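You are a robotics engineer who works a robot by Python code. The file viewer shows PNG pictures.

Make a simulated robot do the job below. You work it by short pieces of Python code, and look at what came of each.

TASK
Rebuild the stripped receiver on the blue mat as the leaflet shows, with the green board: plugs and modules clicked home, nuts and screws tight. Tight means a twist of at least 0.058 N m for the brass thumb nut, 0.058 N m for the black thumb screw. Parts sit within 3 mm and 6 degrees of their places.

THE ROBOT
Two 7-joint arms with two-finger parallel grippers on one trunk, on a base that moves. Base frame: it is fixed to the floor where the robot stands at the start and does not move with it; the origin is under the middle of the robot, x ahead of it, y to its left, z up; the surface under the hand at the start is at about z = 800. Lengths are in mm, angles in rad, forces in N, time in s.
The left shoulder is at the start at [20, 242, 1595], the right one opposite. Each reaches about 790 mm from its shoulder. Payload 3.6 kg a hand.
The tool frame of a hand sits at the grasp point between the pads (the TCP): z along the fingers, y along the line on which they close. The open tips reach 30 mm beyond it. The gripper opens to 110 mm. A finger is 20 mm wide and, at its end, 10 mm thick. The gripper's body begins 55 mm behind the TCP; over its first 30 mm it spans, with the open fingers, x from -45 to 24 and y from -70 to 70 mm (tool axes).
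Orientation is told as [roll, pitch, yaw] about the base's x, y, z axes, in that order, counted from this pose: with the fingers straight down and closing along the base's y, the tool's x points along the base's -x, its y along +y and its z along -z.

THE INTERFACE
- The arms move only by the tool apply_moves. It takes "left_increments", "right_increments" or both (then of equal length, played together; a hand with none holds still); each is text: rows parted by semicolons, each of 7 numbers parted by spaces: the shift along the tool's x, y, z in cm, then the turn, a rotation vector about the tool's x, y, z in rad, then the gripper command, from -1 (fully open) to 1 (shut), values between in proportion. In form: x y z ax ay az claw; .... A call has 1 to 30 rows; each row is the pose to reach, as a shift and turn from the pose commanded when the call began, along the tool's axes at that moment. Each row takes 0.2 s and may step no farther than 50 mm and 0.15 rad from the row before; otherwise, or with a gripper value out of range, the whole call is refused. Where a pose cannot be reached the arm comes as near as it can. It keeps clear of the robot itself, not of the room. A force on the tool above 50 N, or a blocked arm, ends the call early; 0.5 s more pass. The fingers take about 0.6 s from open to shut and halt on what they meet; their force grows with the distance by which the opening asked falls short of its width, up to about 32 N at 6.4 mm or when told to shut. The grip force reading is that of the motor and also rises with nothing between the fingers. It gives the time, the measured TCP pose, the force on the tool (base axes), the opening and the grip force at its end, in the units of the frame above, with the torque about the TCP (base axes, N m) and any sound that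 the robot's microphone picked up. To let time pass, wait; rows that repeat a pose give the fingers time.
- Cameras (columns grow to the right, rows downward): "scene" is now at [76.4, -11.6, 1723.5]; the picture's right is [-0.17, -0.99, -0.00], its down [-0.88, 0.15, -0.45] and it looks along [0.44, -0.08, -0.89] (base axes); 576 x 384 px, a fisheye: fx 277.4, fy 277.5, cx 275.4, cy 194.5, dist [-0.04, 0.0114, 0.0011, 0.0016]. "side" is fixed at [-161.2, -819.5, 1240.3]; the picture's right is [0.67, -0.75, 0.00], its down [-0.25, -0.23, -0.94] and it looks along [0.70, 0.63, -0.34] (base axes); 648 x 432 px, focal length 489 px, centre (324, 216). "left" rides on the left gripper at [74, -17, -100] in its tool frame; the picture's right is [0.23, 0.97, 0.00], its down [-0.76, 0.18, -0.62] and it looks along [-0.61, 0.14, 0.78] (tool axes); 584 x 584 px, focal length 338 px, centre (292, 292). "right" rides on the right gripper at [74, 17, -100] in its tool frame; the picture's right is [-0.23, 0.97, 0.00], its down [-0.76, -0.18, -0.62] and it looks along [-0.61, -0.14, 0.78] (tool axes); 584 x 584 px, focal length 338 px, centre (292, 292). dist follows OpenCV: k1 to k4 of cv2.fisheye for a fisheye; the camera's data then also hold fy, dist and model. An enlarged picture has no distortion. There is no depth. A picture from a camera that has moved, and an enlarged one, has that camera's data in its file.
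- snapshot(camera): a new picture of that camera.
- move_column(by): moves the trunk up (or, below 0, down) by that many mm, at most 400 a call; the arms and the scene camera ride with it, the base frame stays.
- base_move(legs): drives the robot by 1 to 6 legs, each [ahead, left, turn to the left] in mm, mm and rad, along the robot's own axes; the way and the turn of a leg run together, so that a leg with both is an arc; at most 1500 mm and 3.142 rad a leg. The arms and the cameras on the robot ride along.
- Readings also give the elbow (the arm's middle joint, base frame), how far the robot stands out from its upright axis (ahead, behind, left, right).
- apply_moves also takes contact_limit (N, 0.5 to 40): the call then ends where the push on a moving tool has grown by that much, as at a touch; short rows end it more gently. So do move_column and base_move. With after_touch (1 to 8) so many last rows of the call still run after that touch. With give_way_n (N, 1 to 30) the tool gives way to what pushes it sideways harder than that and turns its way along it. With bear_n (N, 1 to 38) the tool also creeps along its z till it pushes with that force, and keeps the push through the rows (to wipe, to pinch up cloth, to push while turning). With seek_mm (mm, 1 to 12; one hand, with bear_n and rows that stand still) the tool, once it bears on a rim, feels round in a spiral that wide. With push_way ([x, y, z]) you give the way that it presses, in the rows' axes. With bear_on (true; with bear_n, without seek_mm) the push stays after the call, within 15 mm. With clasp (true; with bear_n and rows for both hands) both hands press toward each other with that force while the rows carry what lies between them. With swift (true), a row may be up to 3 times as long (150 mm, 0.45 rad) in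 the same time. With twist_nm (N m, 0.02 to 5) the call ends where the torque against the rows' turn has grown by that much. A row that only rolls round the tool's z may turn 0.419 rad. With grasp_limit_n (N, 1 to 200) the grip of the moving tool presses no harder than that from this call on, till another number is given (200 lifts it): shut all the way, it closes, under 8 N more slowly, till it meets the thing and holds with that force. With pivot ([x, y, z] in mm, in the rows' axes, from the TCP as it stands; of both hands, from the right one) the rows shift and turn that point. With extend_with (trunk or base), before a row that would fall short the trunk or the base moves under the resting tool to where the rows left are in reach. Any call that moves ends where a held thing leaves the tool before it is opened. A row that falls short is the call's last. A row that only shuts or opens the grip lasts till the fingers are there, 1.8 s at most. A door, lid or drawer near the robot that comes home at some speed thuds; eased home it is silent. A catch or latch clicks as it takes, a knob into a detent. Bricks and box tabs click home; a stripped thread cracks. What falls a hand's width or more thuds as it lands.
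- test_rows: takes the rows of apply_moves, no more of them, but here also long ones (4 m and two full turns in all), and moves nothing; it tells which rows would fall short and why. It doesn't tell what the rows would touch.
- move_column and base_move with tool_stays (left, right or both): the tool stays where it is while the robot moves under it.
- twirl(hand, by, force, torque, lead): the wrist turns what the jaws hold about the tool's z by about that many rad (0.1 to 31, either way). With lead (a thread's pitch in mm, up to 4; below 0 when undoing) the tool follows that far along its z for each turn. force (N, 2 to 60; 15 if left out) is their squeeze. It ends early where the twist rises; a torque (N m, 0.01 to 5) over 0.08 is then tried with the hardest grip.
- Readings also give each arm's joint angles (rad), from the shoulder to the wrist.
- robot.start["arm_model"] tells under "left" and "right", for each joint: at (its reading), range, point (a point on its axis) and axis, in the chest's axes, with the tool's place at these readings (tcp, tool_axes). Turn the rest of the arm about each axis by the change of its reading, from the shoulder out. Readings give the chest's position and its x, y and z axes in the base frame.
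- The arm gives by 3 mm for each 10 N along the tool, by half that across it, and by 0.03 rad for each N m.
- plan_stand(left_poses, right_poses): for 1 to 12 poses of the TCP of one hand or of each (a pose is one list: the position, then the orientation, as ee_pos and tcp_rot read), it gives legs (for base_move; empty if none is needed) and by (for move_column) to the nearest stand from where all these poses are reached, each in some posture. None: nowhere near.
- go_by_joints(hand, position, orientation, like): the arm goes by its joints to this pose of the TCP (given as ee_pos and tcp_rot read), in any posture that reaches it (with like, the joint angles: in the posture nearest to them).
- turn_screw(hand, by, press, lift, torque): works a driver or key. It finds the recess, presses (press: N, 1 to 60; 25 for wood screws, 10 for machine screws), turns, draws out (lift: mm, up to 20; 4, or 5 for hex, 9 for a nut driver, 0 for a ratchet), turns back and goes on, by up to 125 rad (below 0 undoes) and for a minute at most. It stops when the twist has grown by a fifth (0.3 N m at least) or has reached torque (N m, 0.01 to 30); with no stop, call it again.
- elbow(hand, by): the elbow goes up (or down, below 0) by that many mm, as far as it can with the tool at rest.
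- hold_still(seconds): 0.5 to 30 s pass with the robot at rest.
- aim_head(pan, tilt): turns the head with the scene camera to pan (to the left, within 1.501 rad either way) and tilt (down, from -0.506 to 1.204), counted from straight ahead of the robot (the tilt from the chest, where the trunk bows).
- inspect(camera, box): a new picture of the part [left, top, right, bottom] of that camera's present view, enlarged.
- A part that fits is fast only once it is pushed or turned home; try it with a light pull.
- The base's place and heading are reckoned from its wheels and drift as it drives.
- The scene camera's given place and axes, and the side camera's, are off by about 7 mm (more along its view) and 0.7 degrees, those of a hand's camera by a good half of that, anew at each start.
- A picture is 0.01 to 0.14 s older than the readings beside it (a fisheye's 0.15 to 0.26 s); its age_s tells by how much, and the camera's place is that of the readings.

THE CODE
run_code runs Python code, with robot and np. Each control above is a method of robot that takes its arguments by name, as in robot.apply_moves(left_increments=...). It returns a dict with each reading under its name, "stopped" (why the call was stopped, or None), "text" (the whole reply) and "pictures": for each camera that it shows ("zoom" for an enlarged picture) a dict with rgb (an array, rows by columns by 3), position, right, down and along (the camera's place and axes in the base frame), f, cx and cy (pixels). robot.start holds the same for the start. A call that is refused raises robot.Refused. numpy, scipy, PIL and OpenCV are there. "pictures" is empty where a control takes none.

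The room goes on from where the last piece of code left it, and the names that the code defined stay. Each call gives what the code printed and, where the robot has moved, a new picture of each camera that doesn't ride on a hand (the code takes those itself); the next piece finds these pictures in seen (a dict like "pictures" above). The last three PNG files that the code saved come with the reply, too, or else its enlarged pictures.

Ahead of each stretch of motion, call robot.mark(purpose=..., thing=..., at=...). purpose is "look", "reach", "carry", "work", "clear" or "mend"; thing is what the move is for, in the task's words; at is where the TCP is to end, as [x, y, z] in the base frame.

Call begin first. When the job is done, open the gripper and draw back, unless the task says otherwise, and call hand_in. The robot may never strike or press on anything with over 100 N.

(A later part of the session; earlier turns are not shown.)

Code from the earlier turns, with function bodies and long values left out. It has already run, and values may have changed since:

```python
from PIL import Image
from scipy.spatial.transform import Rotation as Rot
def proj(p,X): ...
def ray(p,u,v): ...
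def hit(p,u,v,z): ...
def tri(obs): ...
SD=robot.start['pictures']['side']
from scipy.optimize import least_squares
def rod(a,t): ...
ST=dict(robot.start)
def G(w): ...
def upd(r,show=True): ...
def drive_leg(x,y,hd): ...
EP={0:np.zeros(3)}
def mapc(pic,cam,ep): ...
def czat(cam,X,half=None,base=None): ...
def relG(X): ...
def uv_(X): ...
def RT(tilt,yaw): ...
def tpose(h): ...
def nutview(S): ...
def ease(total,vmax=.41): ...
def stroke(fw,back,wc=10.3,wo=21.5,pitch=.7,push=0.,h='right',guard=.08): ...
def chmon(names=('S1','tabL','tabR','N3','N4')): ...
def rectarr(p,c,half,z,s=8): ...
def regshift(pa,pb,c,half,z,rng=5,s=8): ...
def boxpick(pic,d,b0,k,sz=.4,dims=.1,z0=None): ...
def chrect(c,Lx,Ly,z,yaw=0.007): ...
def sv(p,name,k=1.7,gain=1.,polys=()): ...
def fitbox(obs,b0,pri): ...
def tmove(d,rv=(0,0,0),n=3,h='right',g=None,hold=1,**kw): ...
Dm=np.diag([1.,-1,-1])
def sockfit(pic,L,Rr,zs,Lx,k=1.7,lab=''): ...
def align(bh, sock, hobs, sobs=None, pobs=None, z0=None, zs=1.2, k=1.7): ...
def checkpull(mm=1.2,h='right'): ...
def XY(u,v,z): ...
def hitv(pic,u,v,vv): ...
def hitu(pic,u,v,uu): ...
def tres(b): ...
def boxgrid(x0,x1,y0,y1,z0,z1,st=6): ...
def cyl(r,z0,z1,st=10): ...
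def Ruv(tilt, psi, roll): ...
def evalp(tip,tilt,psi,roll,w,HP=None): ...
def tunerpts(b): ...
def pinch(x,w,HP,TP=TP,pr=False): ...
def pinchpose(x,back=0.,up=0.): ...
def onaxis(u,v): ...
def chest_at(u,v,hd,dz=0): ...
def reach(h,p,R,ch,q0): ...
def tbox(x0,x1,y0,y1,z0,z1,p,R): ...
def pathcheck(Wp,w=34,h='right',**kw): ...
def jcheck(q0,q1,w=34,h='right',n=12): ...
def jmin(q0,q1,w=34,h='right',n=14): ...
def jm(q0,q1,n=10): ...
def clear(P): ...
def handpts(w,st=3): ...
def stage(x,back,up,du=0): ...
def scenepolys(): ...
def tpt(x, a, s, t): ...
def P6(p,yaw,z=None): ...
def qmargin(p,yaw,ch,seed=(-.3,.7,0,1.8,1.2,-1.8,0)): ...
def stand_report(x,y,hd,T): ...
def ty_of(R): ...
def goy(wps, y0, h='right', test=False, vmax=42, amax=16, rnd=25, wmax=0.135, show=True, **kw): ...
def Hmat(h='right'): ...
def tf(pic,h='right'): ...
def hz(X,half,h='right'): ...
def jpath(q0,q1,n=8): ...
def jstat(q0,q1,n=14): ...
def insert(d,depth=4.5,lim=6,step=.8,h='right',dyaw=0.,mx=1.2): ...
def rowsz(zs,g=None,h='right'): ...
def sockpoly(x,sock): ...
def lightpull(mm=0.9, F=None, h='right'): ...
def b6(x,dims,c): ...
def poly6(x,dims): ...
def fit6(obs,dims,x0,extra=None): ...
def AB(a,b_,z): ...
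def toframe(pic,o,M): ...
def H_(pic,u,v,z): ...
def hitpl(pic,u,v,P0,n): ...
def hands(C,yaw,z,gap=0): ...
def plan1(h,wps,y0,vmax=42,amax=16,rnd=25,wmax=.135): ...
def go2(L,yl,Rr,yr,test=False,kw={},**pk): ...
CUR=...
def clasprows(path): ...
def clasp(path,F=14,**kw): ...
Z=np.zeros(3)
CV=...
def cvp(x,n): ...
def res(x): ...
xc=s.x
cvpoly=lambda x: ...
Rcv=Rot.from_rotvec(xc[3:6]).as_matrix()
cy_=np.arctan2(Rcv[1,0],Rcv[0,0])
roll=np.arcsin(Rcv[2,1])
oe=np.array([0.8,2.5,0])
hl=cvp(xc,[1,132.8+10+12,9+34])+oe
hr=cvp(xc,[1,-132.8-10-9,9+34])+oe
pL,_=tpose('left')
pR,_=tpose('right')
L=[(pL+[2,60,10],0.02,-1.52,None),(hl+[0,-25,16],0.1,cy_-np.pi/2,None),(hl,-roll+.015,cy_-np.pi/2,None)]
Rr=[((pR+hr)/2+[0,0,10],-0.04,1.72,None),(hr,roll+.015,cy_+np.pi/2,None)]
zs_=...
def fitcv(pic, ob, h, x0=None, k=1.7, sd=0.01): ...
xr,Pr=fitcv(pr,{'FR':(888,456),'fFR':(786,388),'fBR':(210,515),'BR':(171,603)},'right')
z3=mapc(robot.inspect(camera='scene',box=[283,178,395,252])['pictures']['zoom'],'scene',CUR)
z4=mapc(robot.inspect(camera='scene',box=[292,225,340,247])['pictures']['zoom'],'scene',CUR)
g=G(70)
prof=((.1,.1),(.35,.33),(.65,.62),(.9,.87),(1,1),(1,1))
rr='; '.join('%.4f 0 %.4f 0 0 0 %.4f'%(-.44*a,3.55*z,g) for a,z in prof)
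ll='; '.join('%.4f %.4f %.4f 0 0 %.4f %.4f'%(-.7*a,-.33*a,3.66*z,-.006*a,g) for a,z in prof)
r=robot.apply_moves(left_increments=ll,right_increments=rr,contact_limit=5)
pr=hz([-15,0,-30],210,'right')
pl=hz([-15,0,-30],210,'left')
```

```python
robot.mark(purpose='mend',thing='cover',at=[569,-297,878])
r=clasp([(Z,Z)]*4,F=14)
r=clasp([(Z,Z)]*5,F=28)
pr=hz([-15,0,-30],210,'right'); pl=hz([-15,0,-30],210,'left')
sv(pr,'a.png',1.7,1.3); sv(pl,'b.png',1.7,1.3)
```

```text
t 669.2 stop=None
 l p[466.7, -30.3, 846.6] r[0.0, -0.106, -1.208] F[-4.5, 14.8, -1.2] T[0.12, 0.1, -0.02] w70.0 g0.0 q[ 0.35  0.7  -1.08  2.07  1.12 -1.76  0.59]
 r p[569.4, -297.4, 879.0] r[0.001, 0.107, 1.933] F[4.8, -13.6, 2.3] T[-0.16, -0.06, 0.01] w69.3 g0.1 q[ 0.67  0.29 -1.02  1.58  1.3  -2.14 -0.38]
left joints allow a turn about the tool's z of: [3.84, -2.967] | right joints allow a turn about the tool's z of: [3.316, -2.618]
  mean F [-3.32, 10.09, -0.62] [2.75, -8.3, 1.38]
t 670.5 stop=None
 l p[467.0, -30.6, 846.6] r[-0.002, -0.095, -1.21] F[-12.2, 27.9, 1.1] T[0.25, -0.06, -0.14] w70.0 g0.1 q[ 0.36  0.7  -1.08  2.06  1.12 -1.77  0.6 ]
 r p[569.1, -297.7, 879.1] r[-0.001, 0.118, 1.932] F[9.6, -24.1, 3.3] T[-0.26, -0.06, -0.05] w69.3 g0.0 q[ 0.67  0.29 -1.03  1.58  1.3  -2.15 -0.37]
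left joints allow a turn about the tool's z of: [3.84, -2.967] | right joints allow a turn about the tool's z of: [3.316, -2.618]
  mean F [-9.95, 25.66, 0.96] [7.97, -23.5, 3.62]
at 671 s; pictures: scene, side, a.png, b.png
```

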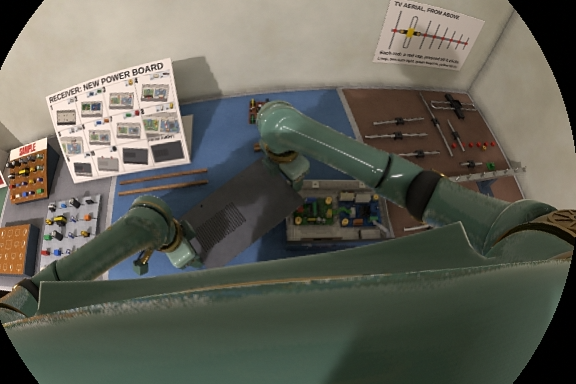

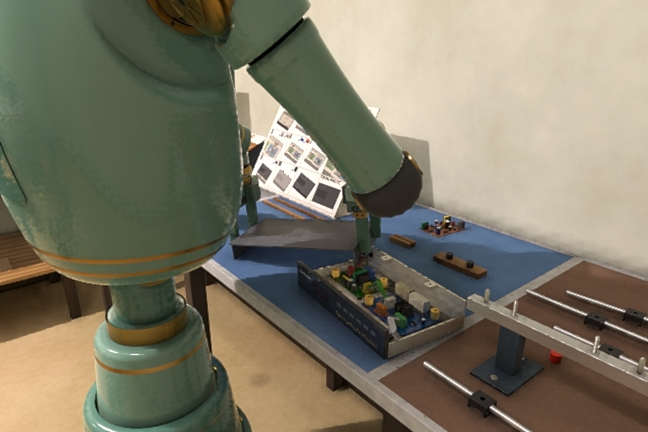

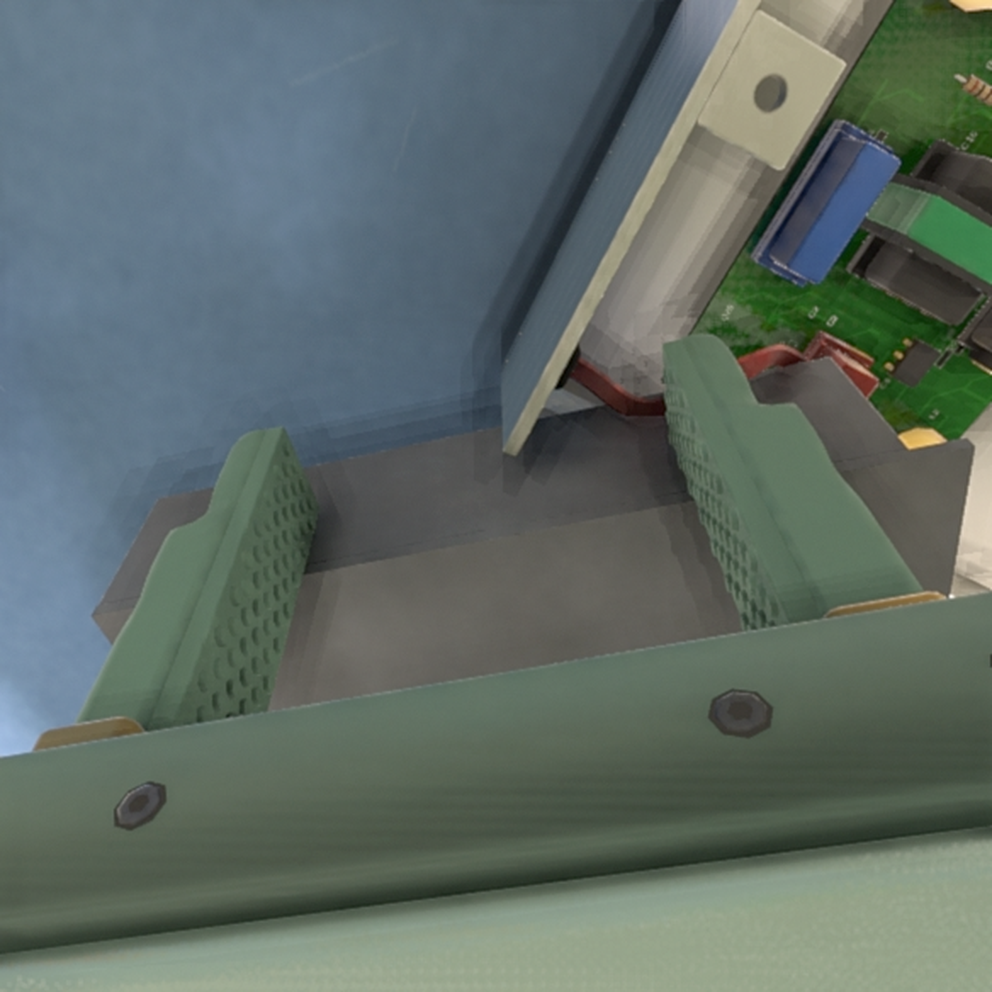

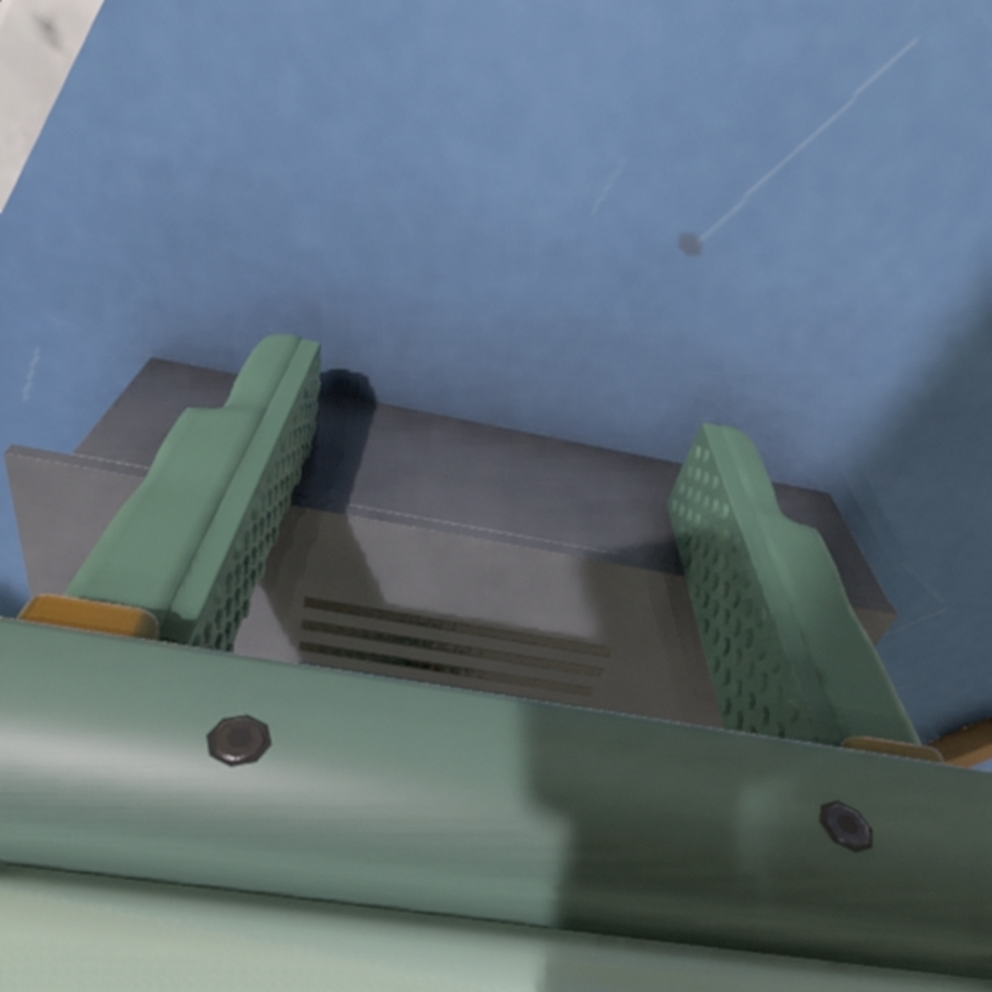

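```python
b0r=pr; b0l=pl
ex_=np.array([np.cos(.362),np.sin(.362),0]); ey_=np.array([-ex_[1],ex_[0],0])
def sprof(n,a=3):
    v=np.minimum(1,np.minimum(np.arange(n)+.6,n-np.arange(n)-.4)/a); return np.cumsum(v)/v.sum()
path=[(np.array([0,0,61.])*t+ey_*1.5*min(1,4*t),ex_*0.110*t) for t in sprof(12)]; path+=[path[-1]]*2
robot.mark(purpose='carry',thing='cover',at=[569,-297,924])
r=clasp(path,F=28)
pr=hz([-15,0,-30],210,'right'); pl=hz([-15,0,-30],210,'left')
sv(pr,'a.png',1.7,1.3); sv(pl,'b.png',1.7,1.3)
zs_=czat('side',[500,-330,850],110,base=SD); sv(zs_,'c.png',1.7,1.3)
```

```text
t 673.5 stop=None
 l p[466.7, -29.7, 918.4] r[0.0, 0.003, -1.211] F[-8.9, 26.2, -2.1] T[0.24, 0.08, -0.03] w70.0 g0.0 q[ 0.55  0.7  -1.12  2.23  1.5  -2.17  0.95]
 r p[568.6, -299.0, 922.4] r[0.002, 0.007, 1.93] F[9.3, -25.8, -0.2] T[-0.28, -0.06, 0.13] w69.3 g0.1 q[ 0.72  0.34 -0.97  1.68  1.52 -2.24 -0.29]
left joints allow a turn about the tool's z of: [3.84, -1.92] | right joints allow a turn about the tool's z of: [3.316, -2.618]
  mean F [-9.9, 25.04, -1.97] [9.59, -25.49, -1.63]
at 674 s; pictures: scene, side, a.png, b.png, c.png
```

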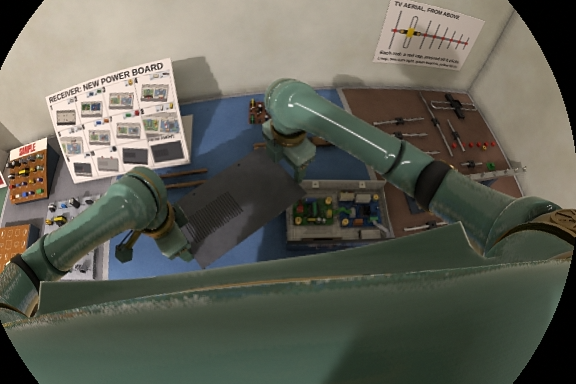

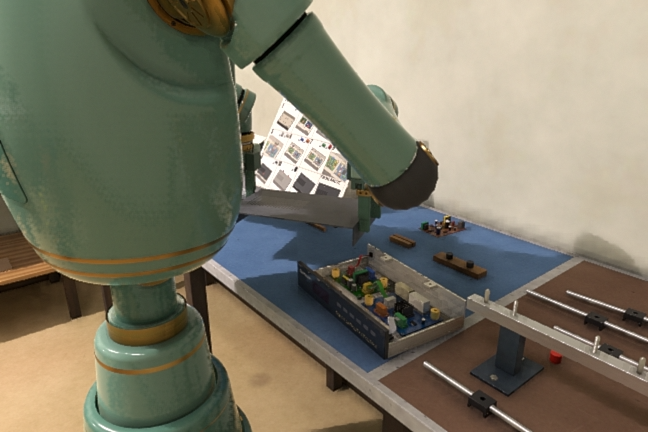

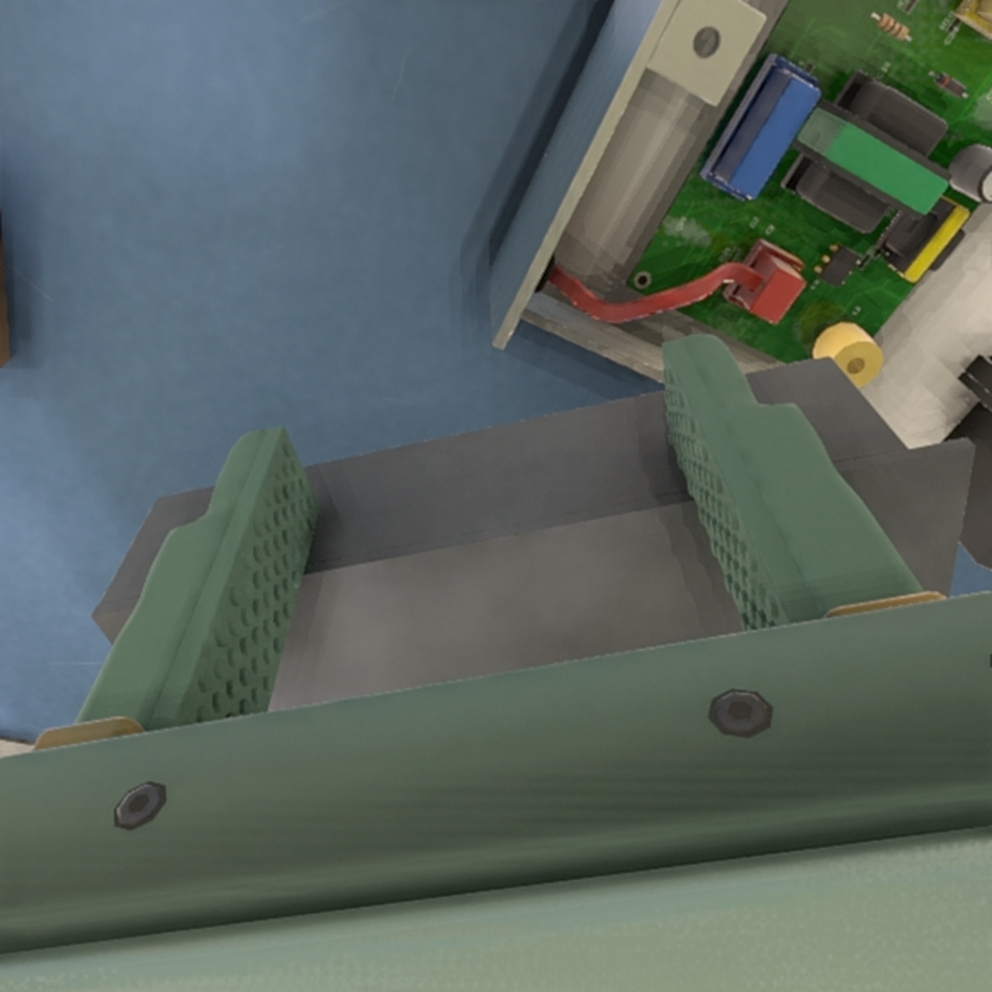

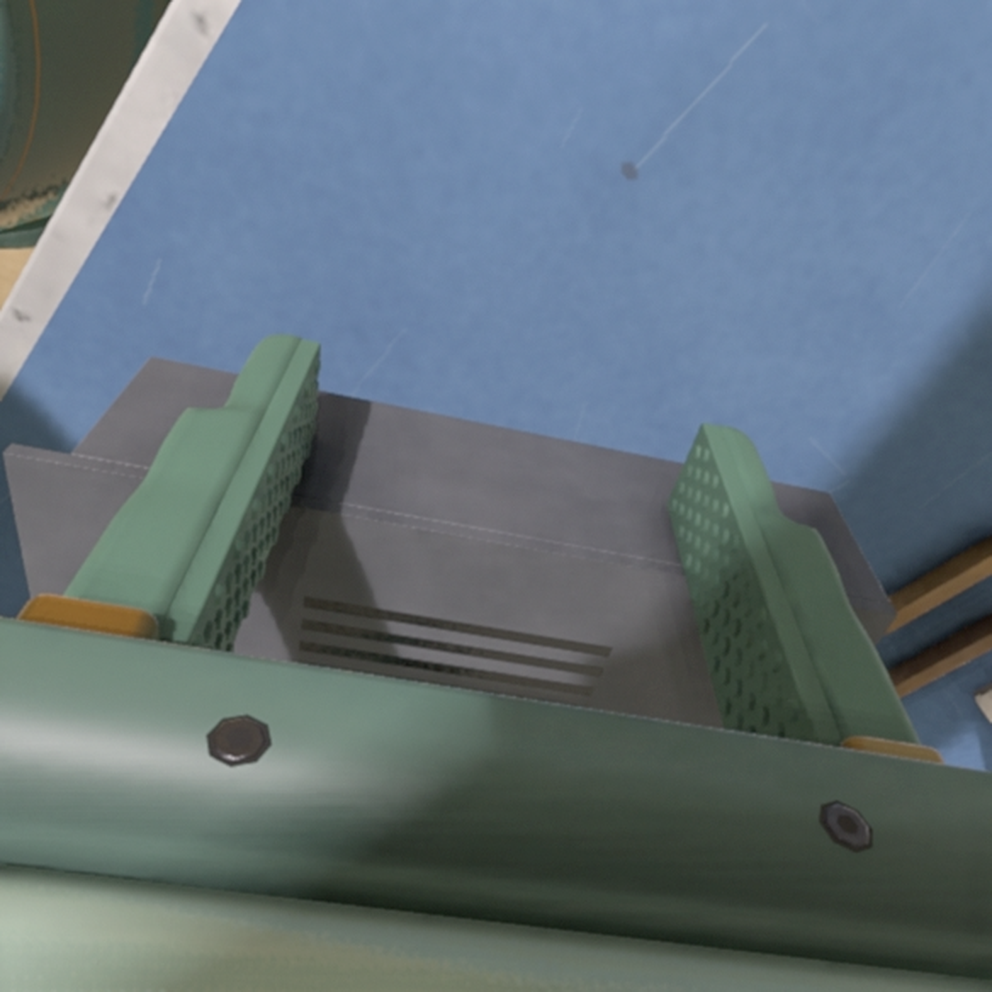

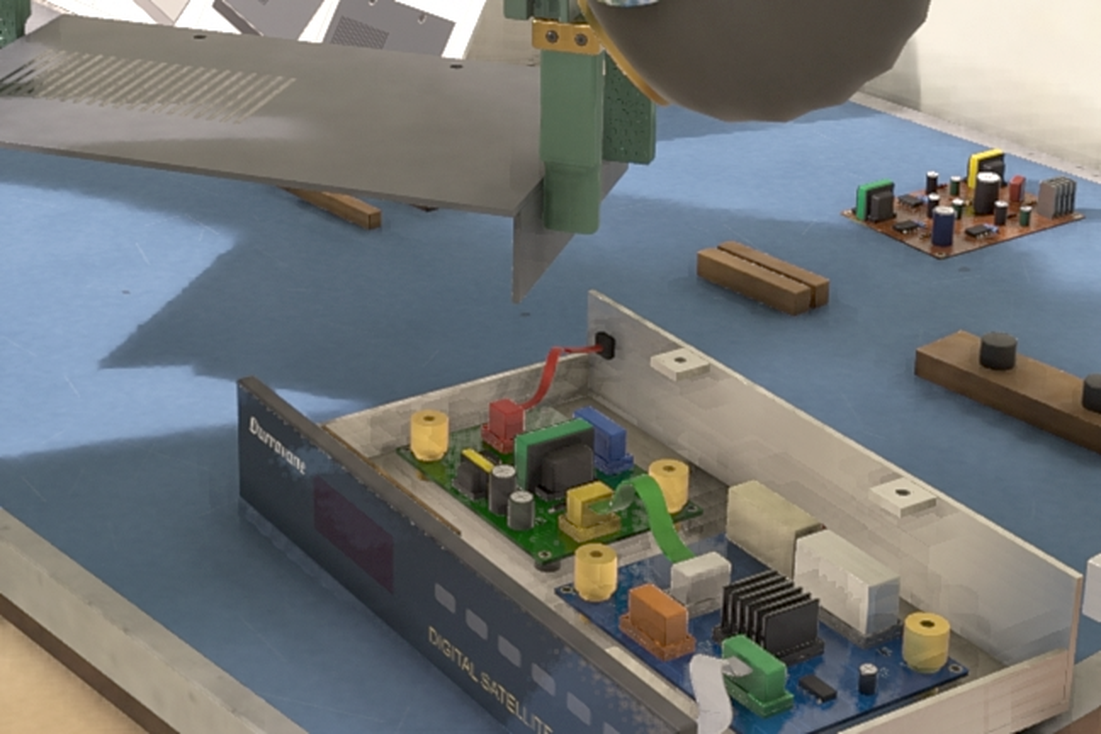

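```python
xr,Pr=fitcv(pr,{'FR':(974,446),'fFR':(829,358),'fBR':(160,497),'BR':(92,617)},'right',x0=[-10,0,-9,0,0,0])
xl,Pl=fitcv(pl,{'FL':(5,453),'fFL':(151,358),'fBL':(830,493),'BL':(896,615)},'left',x0=[-10,0,-9,0,0,0])
def H2B(X,h): p,R=tpose(h); return p+R@Dm@np.array(X,float)
eR=H2B(xr[:3],'right'); eL=H2B(xl[:3],'left'); print('edges',eR.round(1),eL.round(1),np.linalg.norm(eR-eL))
print('right corners',H2B(Pr(xr,'FR'),'right').round(1),H2B(Pr(xr,'BR'),'right').round(1),'left',H2B(Pl(xl,'FL'),'left').round(1),H2B(Pl(xl,'BL'),'left').round(1))
pR,_=tpose('right'); prB=czat('right',[540,-350,850],200)
def hitB(pic,u,v,z,h='right'):
    p,R=tpose(h); o,d=ray(pic,u/1.7,v/1.7); o=p+R@Dm@o; d=R@Dm@d; return o+d*(z-o[2])/d[2]
tL=hitB(pr,706,42,852.4); wL=hitB(pr,493,345,852.4); w2=hitB(pr,660,0,852.4); ld=hitB(pr,610,322,841)
print('tabL',tL.round(1),'wall end',wL.round(1),'yaw',np.arctan2(-(wL-w2)[0],(wL-w2)[1]),'lead',(rod([0,0,1],.309)@(ld-tL)).round(1),(rod([0,0,1],.309)@(wL-tL)).round(1))
tl=hit(zs_,681/1.7,360/1.7,852.4); tr_=hit(zs_,903/1.7,492/1.7,852.4); print('side',tl.round(1),tr_.round(1),np.arctan2(-(tl-tr_)[0],(tl-tr_)[1]))
```

```text
right edge middle [-9.635 -1.213 -8.936 -0.002  0.012  0.002] res [-0.   0.3  0.2 -0.3 -0.9  1.3  0.5 -1.1 -0.2 -0.3]
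left edge middle [-9.884  3.063 -8.453 -0.     0.012  0.004] res [-0.3  0.1  0.4 -0.1 -0.2  0.4  0.1 -0.3 -0.  -0.3]
edges [ 565.8 -288.7  912.3] [467.6 -39.  911.9] 268.28745730204474
right corners [ 491.2 -316.9  912.5] [ 640.3 -260.5  912.2] left [393.  -67.3 911.8] [542.1 -10.8 912. ]
tabL [ 536.5 -361.8  852.4] wall end [ 567.1 -299.   852.4] yaw -0.2930769289353293 lead [-15.2  56.4 -11.4] [10.  69.2  0. ]
side [ 532.9 -365.6  852.4] [ 497.1 -479.3  852.4] -0.3053038697865518
at 674 s; pictures: 1254_zoom.png
```

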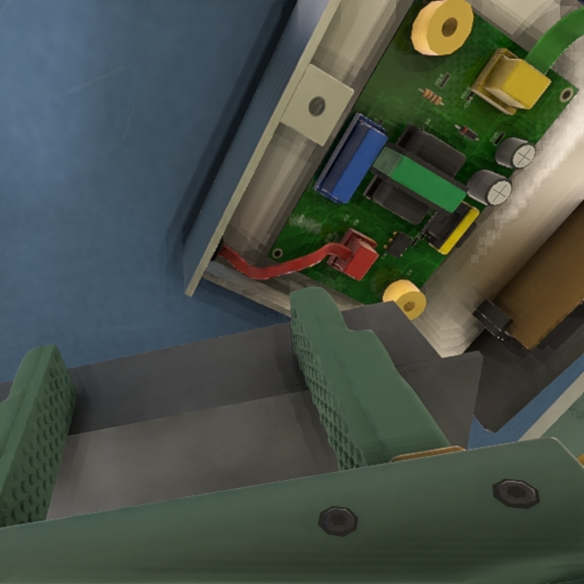

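```python
B=np.array(ST['robot x, y, heading']); C0=(eR+eL)/2; dl=-0.662
Ct=tL-rod([0,0,1],-0.30)@[68.8-2.5,59.6-1.0,0]
Bn=Ct[:2]-(rod([0,0,1],dl)@(C0-[B[0],B[1],0]))[:2]; leg=drive_leg(Bn[0],Bn[1],B[2]+dl); print(Ct.round(1),Bn.round(1),uv_(np.r_[Bn,0]),np.round(leg,3))
for h in('left','right'):
    E=np.array(ST[h+'_elbow']); print(h,'elbow',[uv_(np.r_[B[:2]+(Bn-B[:2])*t,0]+rod([0,0,1],dl*t)@(E-[B[0],B[1],0])).round() for t in(0,.5,1)])
robot.mark(purpose='carry',thing='cover',at=[413,-535,922])
r=robot.base_move(legs=[leg]); CUR+=1; EP[CUR]=np.zeros(3); upd(r); print(ST['robot x, y, heading'])
pr=hz([-15,0,-45],215,'right'); pl=hz([-15,0,-45],215,'left')
sv(pr,'a.png',1.7,1.3); sv(pl,'b.png',1.7,1.3)
zs_=czat('side',[410,-520,860],95,base=SD); sv(zs_,'c.png',1.7,1.3)
```

```text
[ 455.8 -398.2  852.4] [ 194.2 -170.8] [ 219.7 -136.6    0. ] [ 33.36  -11.989  -0.662]
left elbow [array([ 354.,  312., 1085.]), array([ 497.,  225., 1085.]), array([ 610.,  101., 1085.])]
right elbow [array([ 437., -429., 1072.]), array([ 336., -502., 1072.]), array([ 220., -535., 1072.])]
t 675.8 stop=None
 l p[499.6, -261.4, 919.1] r[0.001, 0.004, -1.869] F[9.0, 26.2, -0.9] T[0.24, -0.11, -0.02] w70.0 g0.0 q[ 0.55  0.7  -1.12  2.23  1.51 -2.17  0.96]
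 r p[414.1, -536.6, 921.4] r[0.0, 0.009, 1.272] F[-9.0, -26.4, -0.3] T[-0.27, 0.09, 0.19] w69.3 g0.0 q[ 0.72  0.34 -0.97  1.68  1.52 -2.24 -0.3 ]
[191.7, -168.8, -0.806]
at 676 s; pictures: scene, side, a.png, b.png, c.png
```

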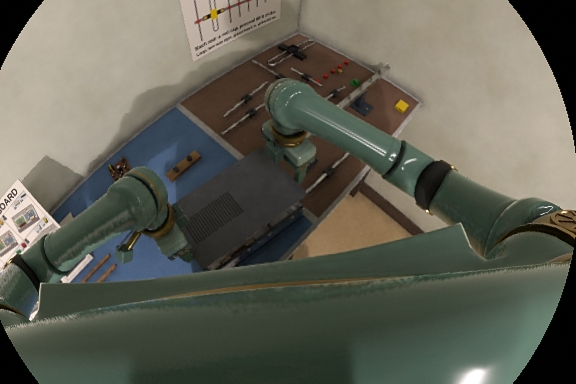

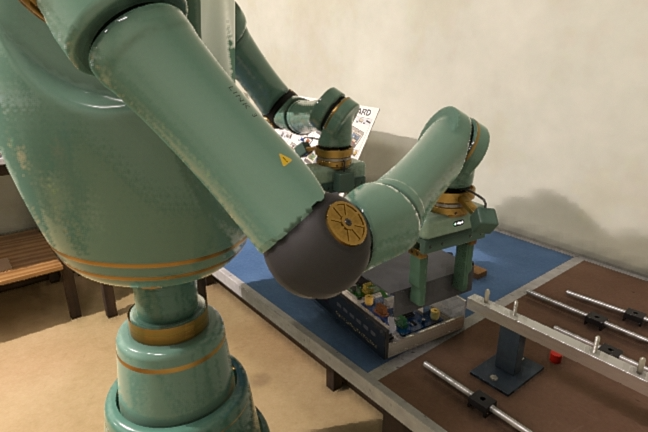

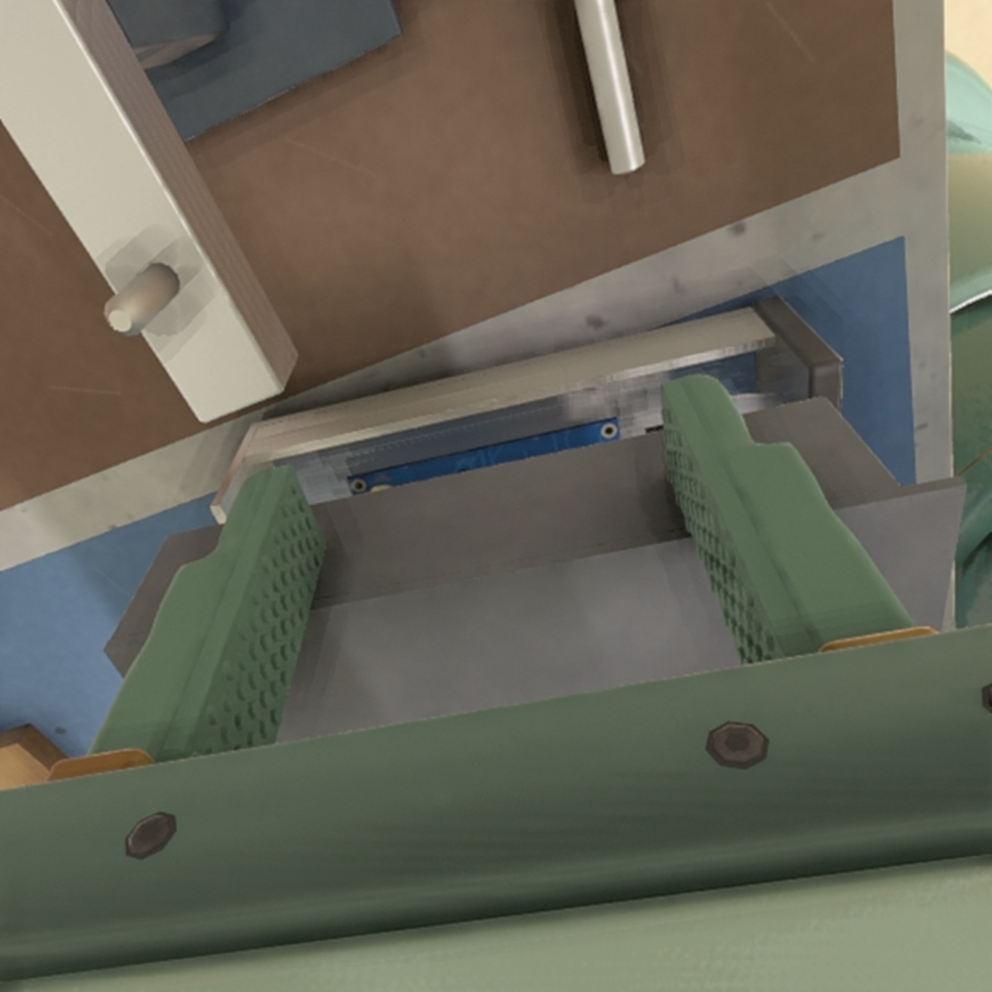

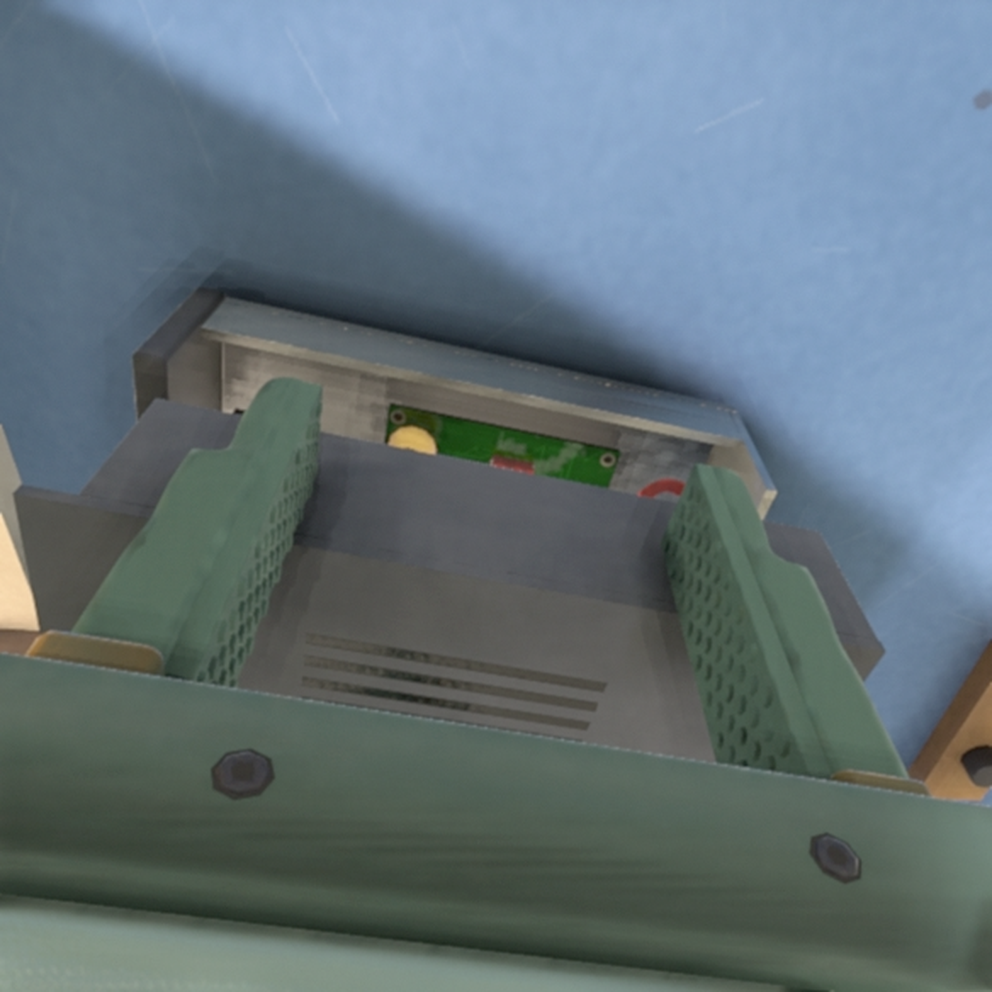

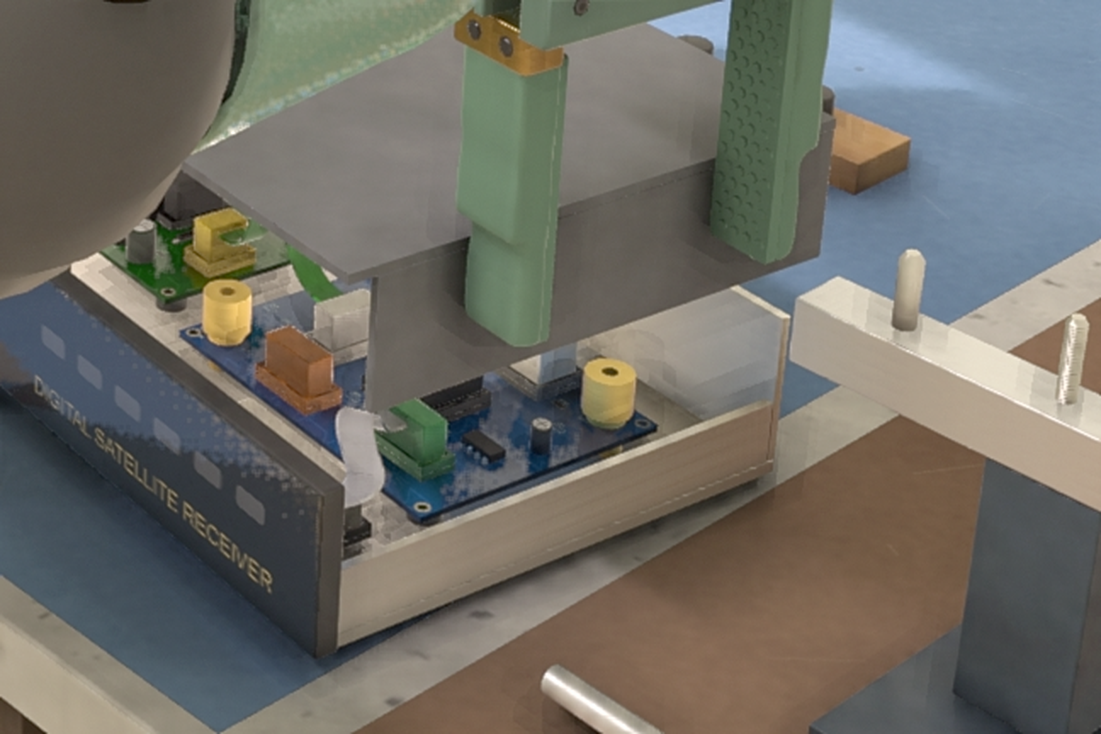

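```python
def four(zc):
    out={}
    for h,nm,yy in(('right','RR',72),('right','RF',-78),('left','LF',78),('left','LR',-72)):
        out[nm]=hz([-10,yy,zc],48,h)
    ims=[np.asarray(sv(out[n],None,1.0,1.4)) for n in('RR','RF','LF','LR')]
    Image.fromarray(np.hstack(ims[:2])).save('a.png'); Image.fromarray(np.hstack(ims[2:])).save('b.png'); return out
Q4=four(-66)
```

```text
at 676 s; pictures: a.png, b.png
```

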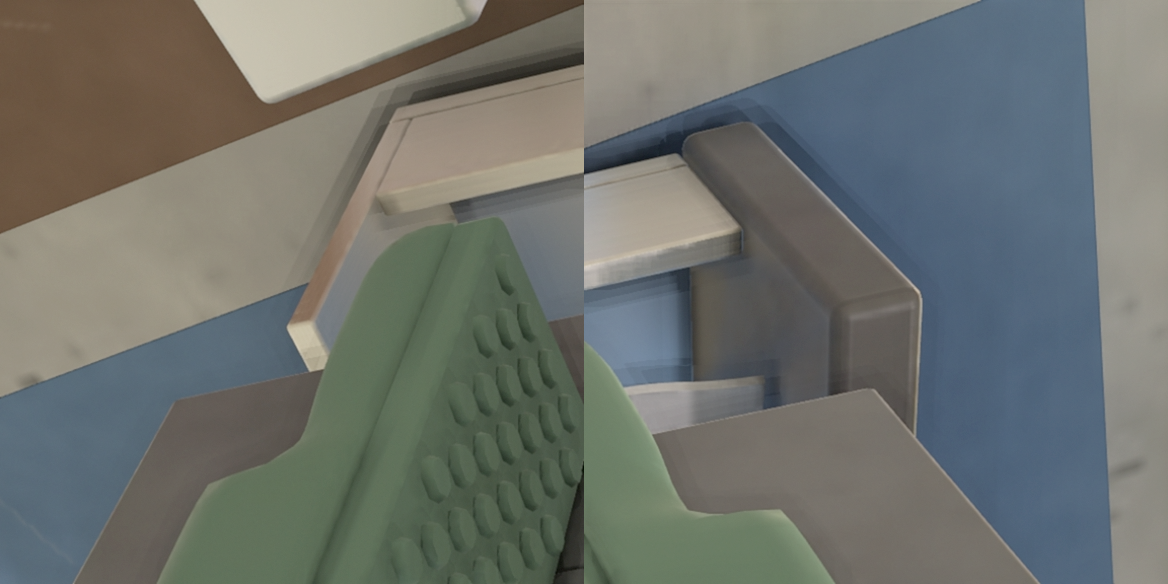

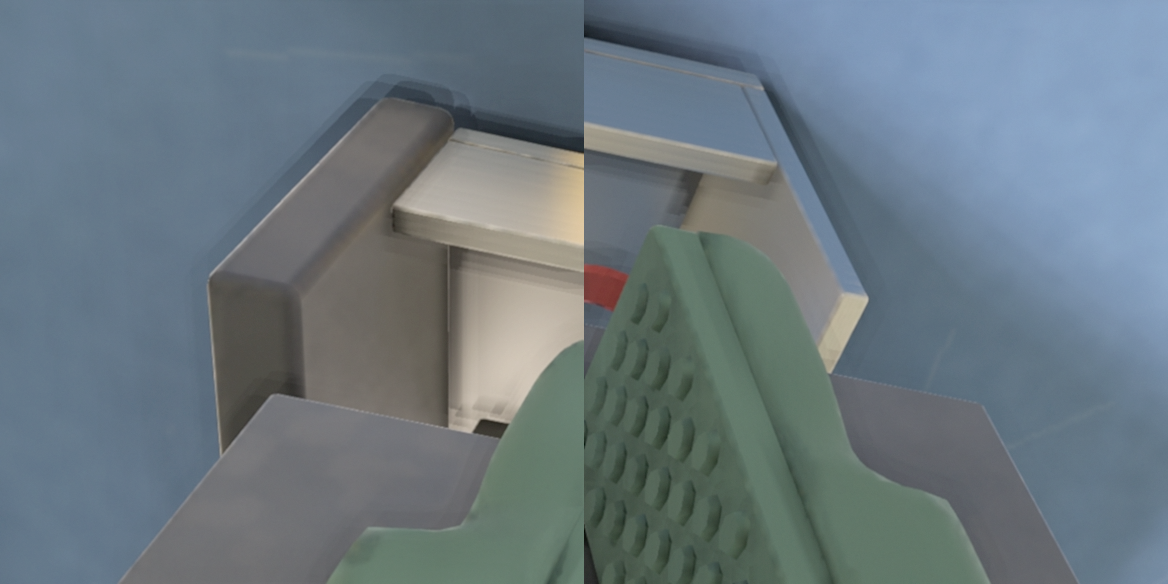

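```python
def chm(n,g):
    W,xr_,xf,zw,zb=g; s=1 if n[-1]=='L' else -1
    return np.array({'wall':[xr_,s*W,0],'sr':[xr_-2.6,s*W,zw],'br':[xr_,s*W,zb],'sf':[xf,s*W,zw],'bf':[xf,s*W,zb]}[n[:-1]],float)
G0=np.array([129.9,79.1,-73,-26,-48.5]); GS=np.array([.5,.3,1,1,1])
def fitrel(Q,ob,feet,z0,zs=1.):
    def res(x):
        Rr_=Rot.from_rotvec(x[3:6]).as_matrix(); r=[]
        for nm,d in ob.items():
            P,xx=(Pr,xr) if nm[0]=='R' else (Pl,xl)
            o=np.array(feet[nm][1])-proj(Q[nm],P(xx,feet[nm][0]))
            r+=[(proj(Q[nm],P(xx,Rr_@chm(n,x[6:])+x[:3]))+o-np.array(v))/1.5 for n,v in d.items()]
        return np.r_[np.concatenate(r),(x[2]-z0)/zs,x[3]/.005,x[4]/.004,(x[6:]-G0)/GS]
    s=least_squares(res,np.r_[0,0,z0,0,0,0,G0]); print('chassis in cover frame',s.x[:3].round(2),s.x[3:6].round(4),'dims',s.x[6:].round(2)); print(s.fun.round(1)); return s.x
ob={'RR':{'wallR':(287,326),'srR':(376,196),'brR':(398,108)},'RF':{'sfR':(158,231),'bfR':(94,154)},'LF':{'sfL':(393,208),'bfL':(458,128)},'LR':{'wallL':(284,296),'srL':(194,163),'brL':(173,75)}}
feet={'RR':('fBR',(176,401)),'RF':('fFR',(289,389)),'LF':('fFL',(274,394)),'LR':('fBL',(399,405))}
for nm in feet:
    P,xx=(Pr,xr) if nm[0]=='R' else (Pl,xl); print(nm,(np.array(feet[nm][1])-proj(Q4[nm],P(xx,feet[nm][0]))).round(1))
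rel=fitrel(Q4,ob,feet,852.4-912)
```

```text
RR [-3.  -2.1]
RF [ 1.6 -2.6]
LF [-0.5 -3.8]
LR [ 3.8 -1.6]
chassis in cover frame [ -2.86   1.1  -59.75] [-0.     0.002  0.006] dims [129.41  78.95 -71.35 -25.89 -48.51]
[ 0.6  0.2 -1.1 -0.   1.   0.7 -0.1 -1.3  0.4  0.2 -0.3 -0.7  0.5  1.   0.4 -0.1  1.4  0.2 -1.4 -0.4 -0.1 -0.1  0.4 -1.  -0.5  1.7  0.1 -0. ]
at 676 s; pictures: none, as the robot has not moved
```

```python
def cvaxes():
    d=tpose('left')[0]-tpose('right')[0]; y=(ty_of(tpose('left')[1])[1]+ty_of(tpose('right')[1])[1])/2
    return rod([0,0,1],y)
A_=cvaxes(); print(A_[:,0])
robot.mark(purpose='carry',thing='cover',at=[414,-535.5,905])
D=A_@[0.3,1.1,-16.3]; w=A_@[0,0.002,0.006]
path=[(D*t,w*t) for t in sprof(5,2)]; path+=[path[-1]]*2
r=clasp(path,F=28)
Q4=four(-54)
```

```text
[ 0.956 -0.294  0.   ]
t 677.6 stop=None
 l p[498.9, -258.3, 903.6] r[-0.003, 0.005, -1.865] F[8.5, 27.4, -1.1] T[0.24, -0.15, 0.02] w70.0 g0.0 q[ 0.51  0.69 -1.12  2.19  1.44 -2.12  0.9 ]
 r p[416.4, -536.2, 906.1] r[0.003, 0.007, 1.277] F[-8.1, -27.8, -1.9] T[-0.27, 0.14, 0.05] w69.3 g0.0 q[ 0.7   0.32 -0.97  1.64  1.46 -2.18 -0.36]
left joints allow a turn about the tool's z of: [3.84, -2.094] | right joints allow a turn about the tool's z of: [3.665, -2.618]
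  mean F [8.84, 26.9, -1.09] [-8.44, -27.08, -1.32]
at 678 s; pictures: scene, side, a.png, b.png
```

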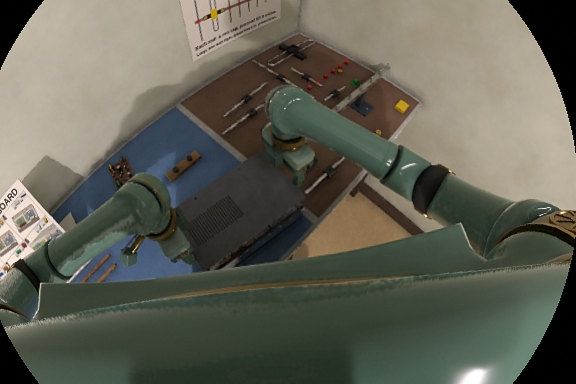

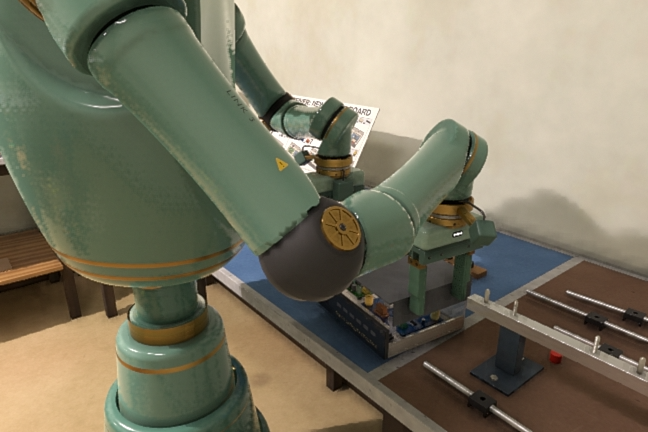

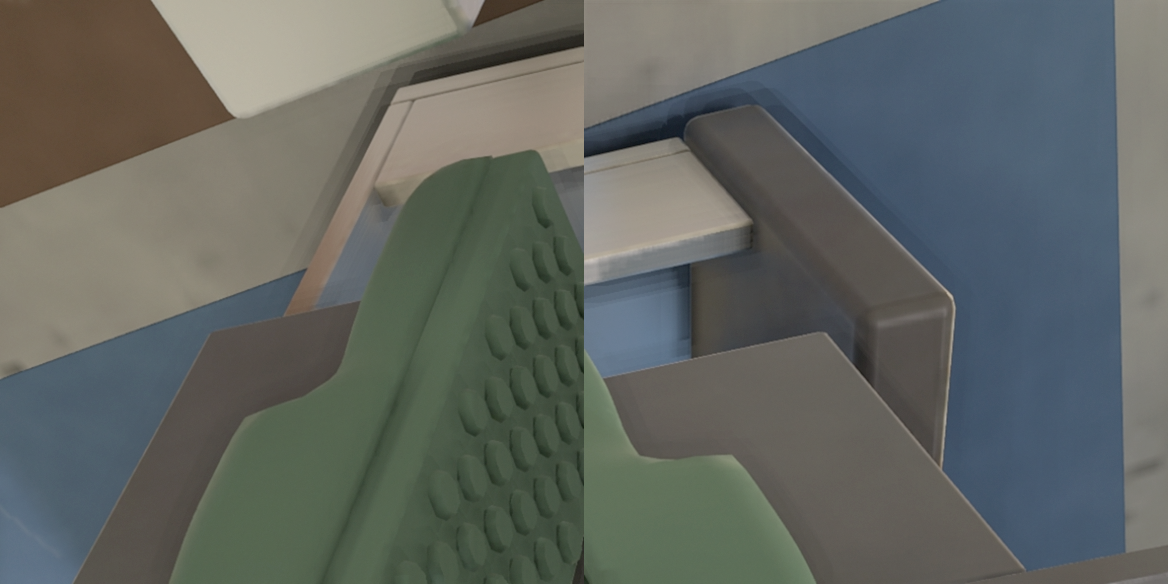

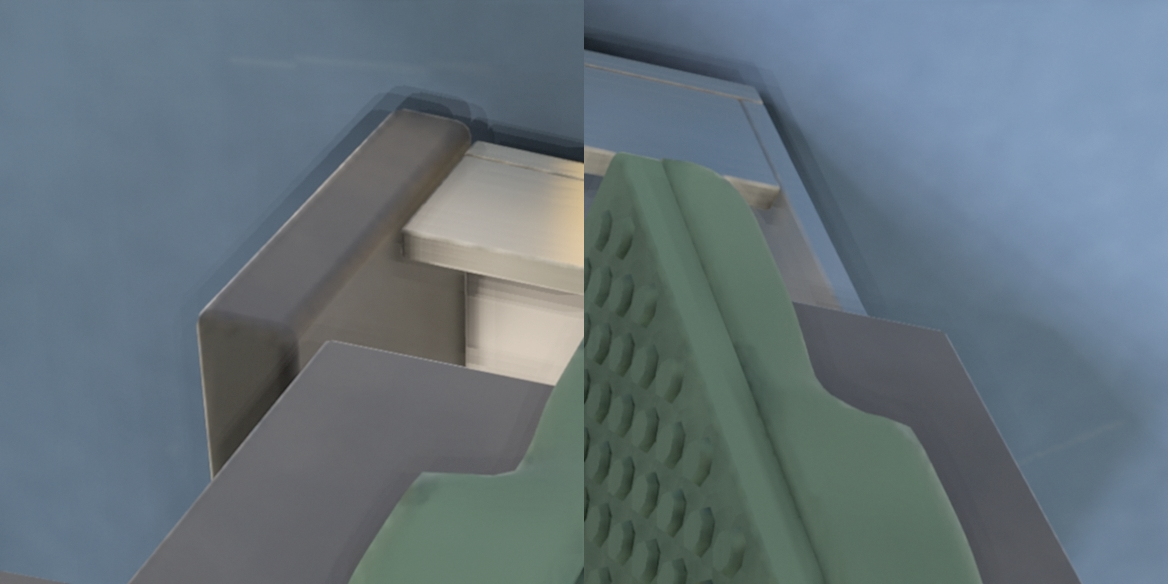

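```python
G0=rel[6:].copy(); GS=np.array([.15,.15,.2,.2,.2])
ob={'RR':{'srR':(375,188),'brR':(399,88)},'RF':{'sfR':(168,222),'bfR':(97,138)},'LF':{'sfL':(402,232),'bfL':(478,141)},'LR':{'srL':(197,187),'brL':(172,87)}}
feet={'RR':('fBR',(210,333)),'RF':('fFR',(241,332)),'LF':('fFL',(328,340)),'LR':('fBL',(360,332))}
rel=fitrel(Q4,ob,feet,-43.6)
zs_=czat('side',[482,-545,853],16,base=SD); sv(zs_,'c.png',1.7,1.3)
```

```text
chassis in cover frame [ -2.8   -0.31 -43.51] [ 0.003 -0.001 -0.001] dims [129.36  78.92 -71.29 -25.91 -48.49]
[-2.3 -1.5  1.3  1.1  0.5 -0.1 -0.6  0.8  0.4 -1.2 -0.6 -0.   0.8  1.  -1.9 -0.2  0.1  0.7 -0.4 -0.3 -0.2  0.3 -0.1  0.1]
at 678 s; pictures: c.png
```

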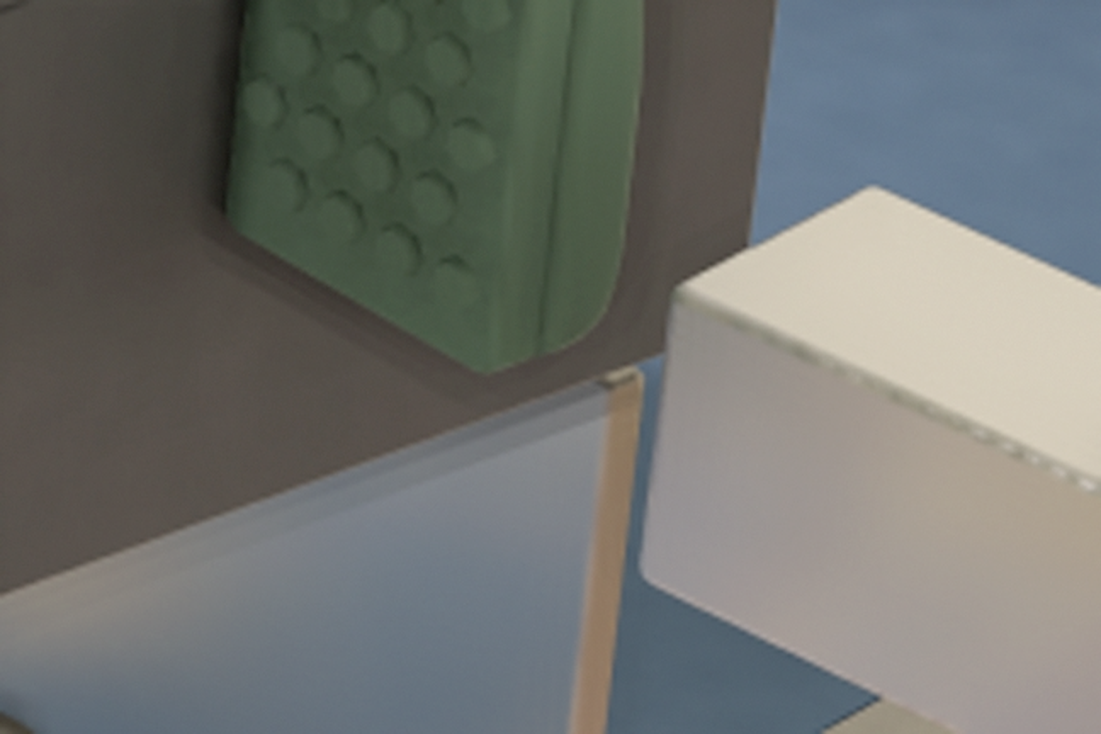

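```python
A_=cvaxes(); robot.mark(purpose='work',thing='cover',at=[416,-536,898])
path=[(A_@[0,-0.3,-z],Z) for z in(1,2.5,4,5.3,6.3,6.3,6.3)]
try:
    r=clasp(path,F=28,contact_limit=6)
except robot.Refused as e:
    print('refused',e); r=clasp(path,F=28)
zs_=czat('side',[482,-545,853],16,base=SD); sv(zs_,'c.png',1.7,1.3)
```

```text
t 679.2 stop=None
 l p[499.3, -260.2, 896.5] r[-0.004, 0.007, -1.865] F[7.2, 26.7, -1.7] T[0.25, -0.17, -0.15] w70.0 g0.0 q[ 0.5   0.69 -1.12  2.17  1.41 -2.1   0.88]
 r p[415.3, -535.2, 899.5] r[0.004, 0.005, 1.276] F[-7.6, -26.6, -0.6] T[-0.23, 0.16, 0.13] w69.3 g0.0 q[ 0.69  0.32 -0.97  1.62  1.43 -2.16 -0.38]
left joints allow a turn about the tool's z of: [3.84, -2.618] | right joints allow a turn about the tool's z of: [3.665, -2.618]
  mean F [8.07, 26.37, -1.54] [-7.34, -26.21, -1.33]
at 679 s; pictures: scene, side, c.png
```

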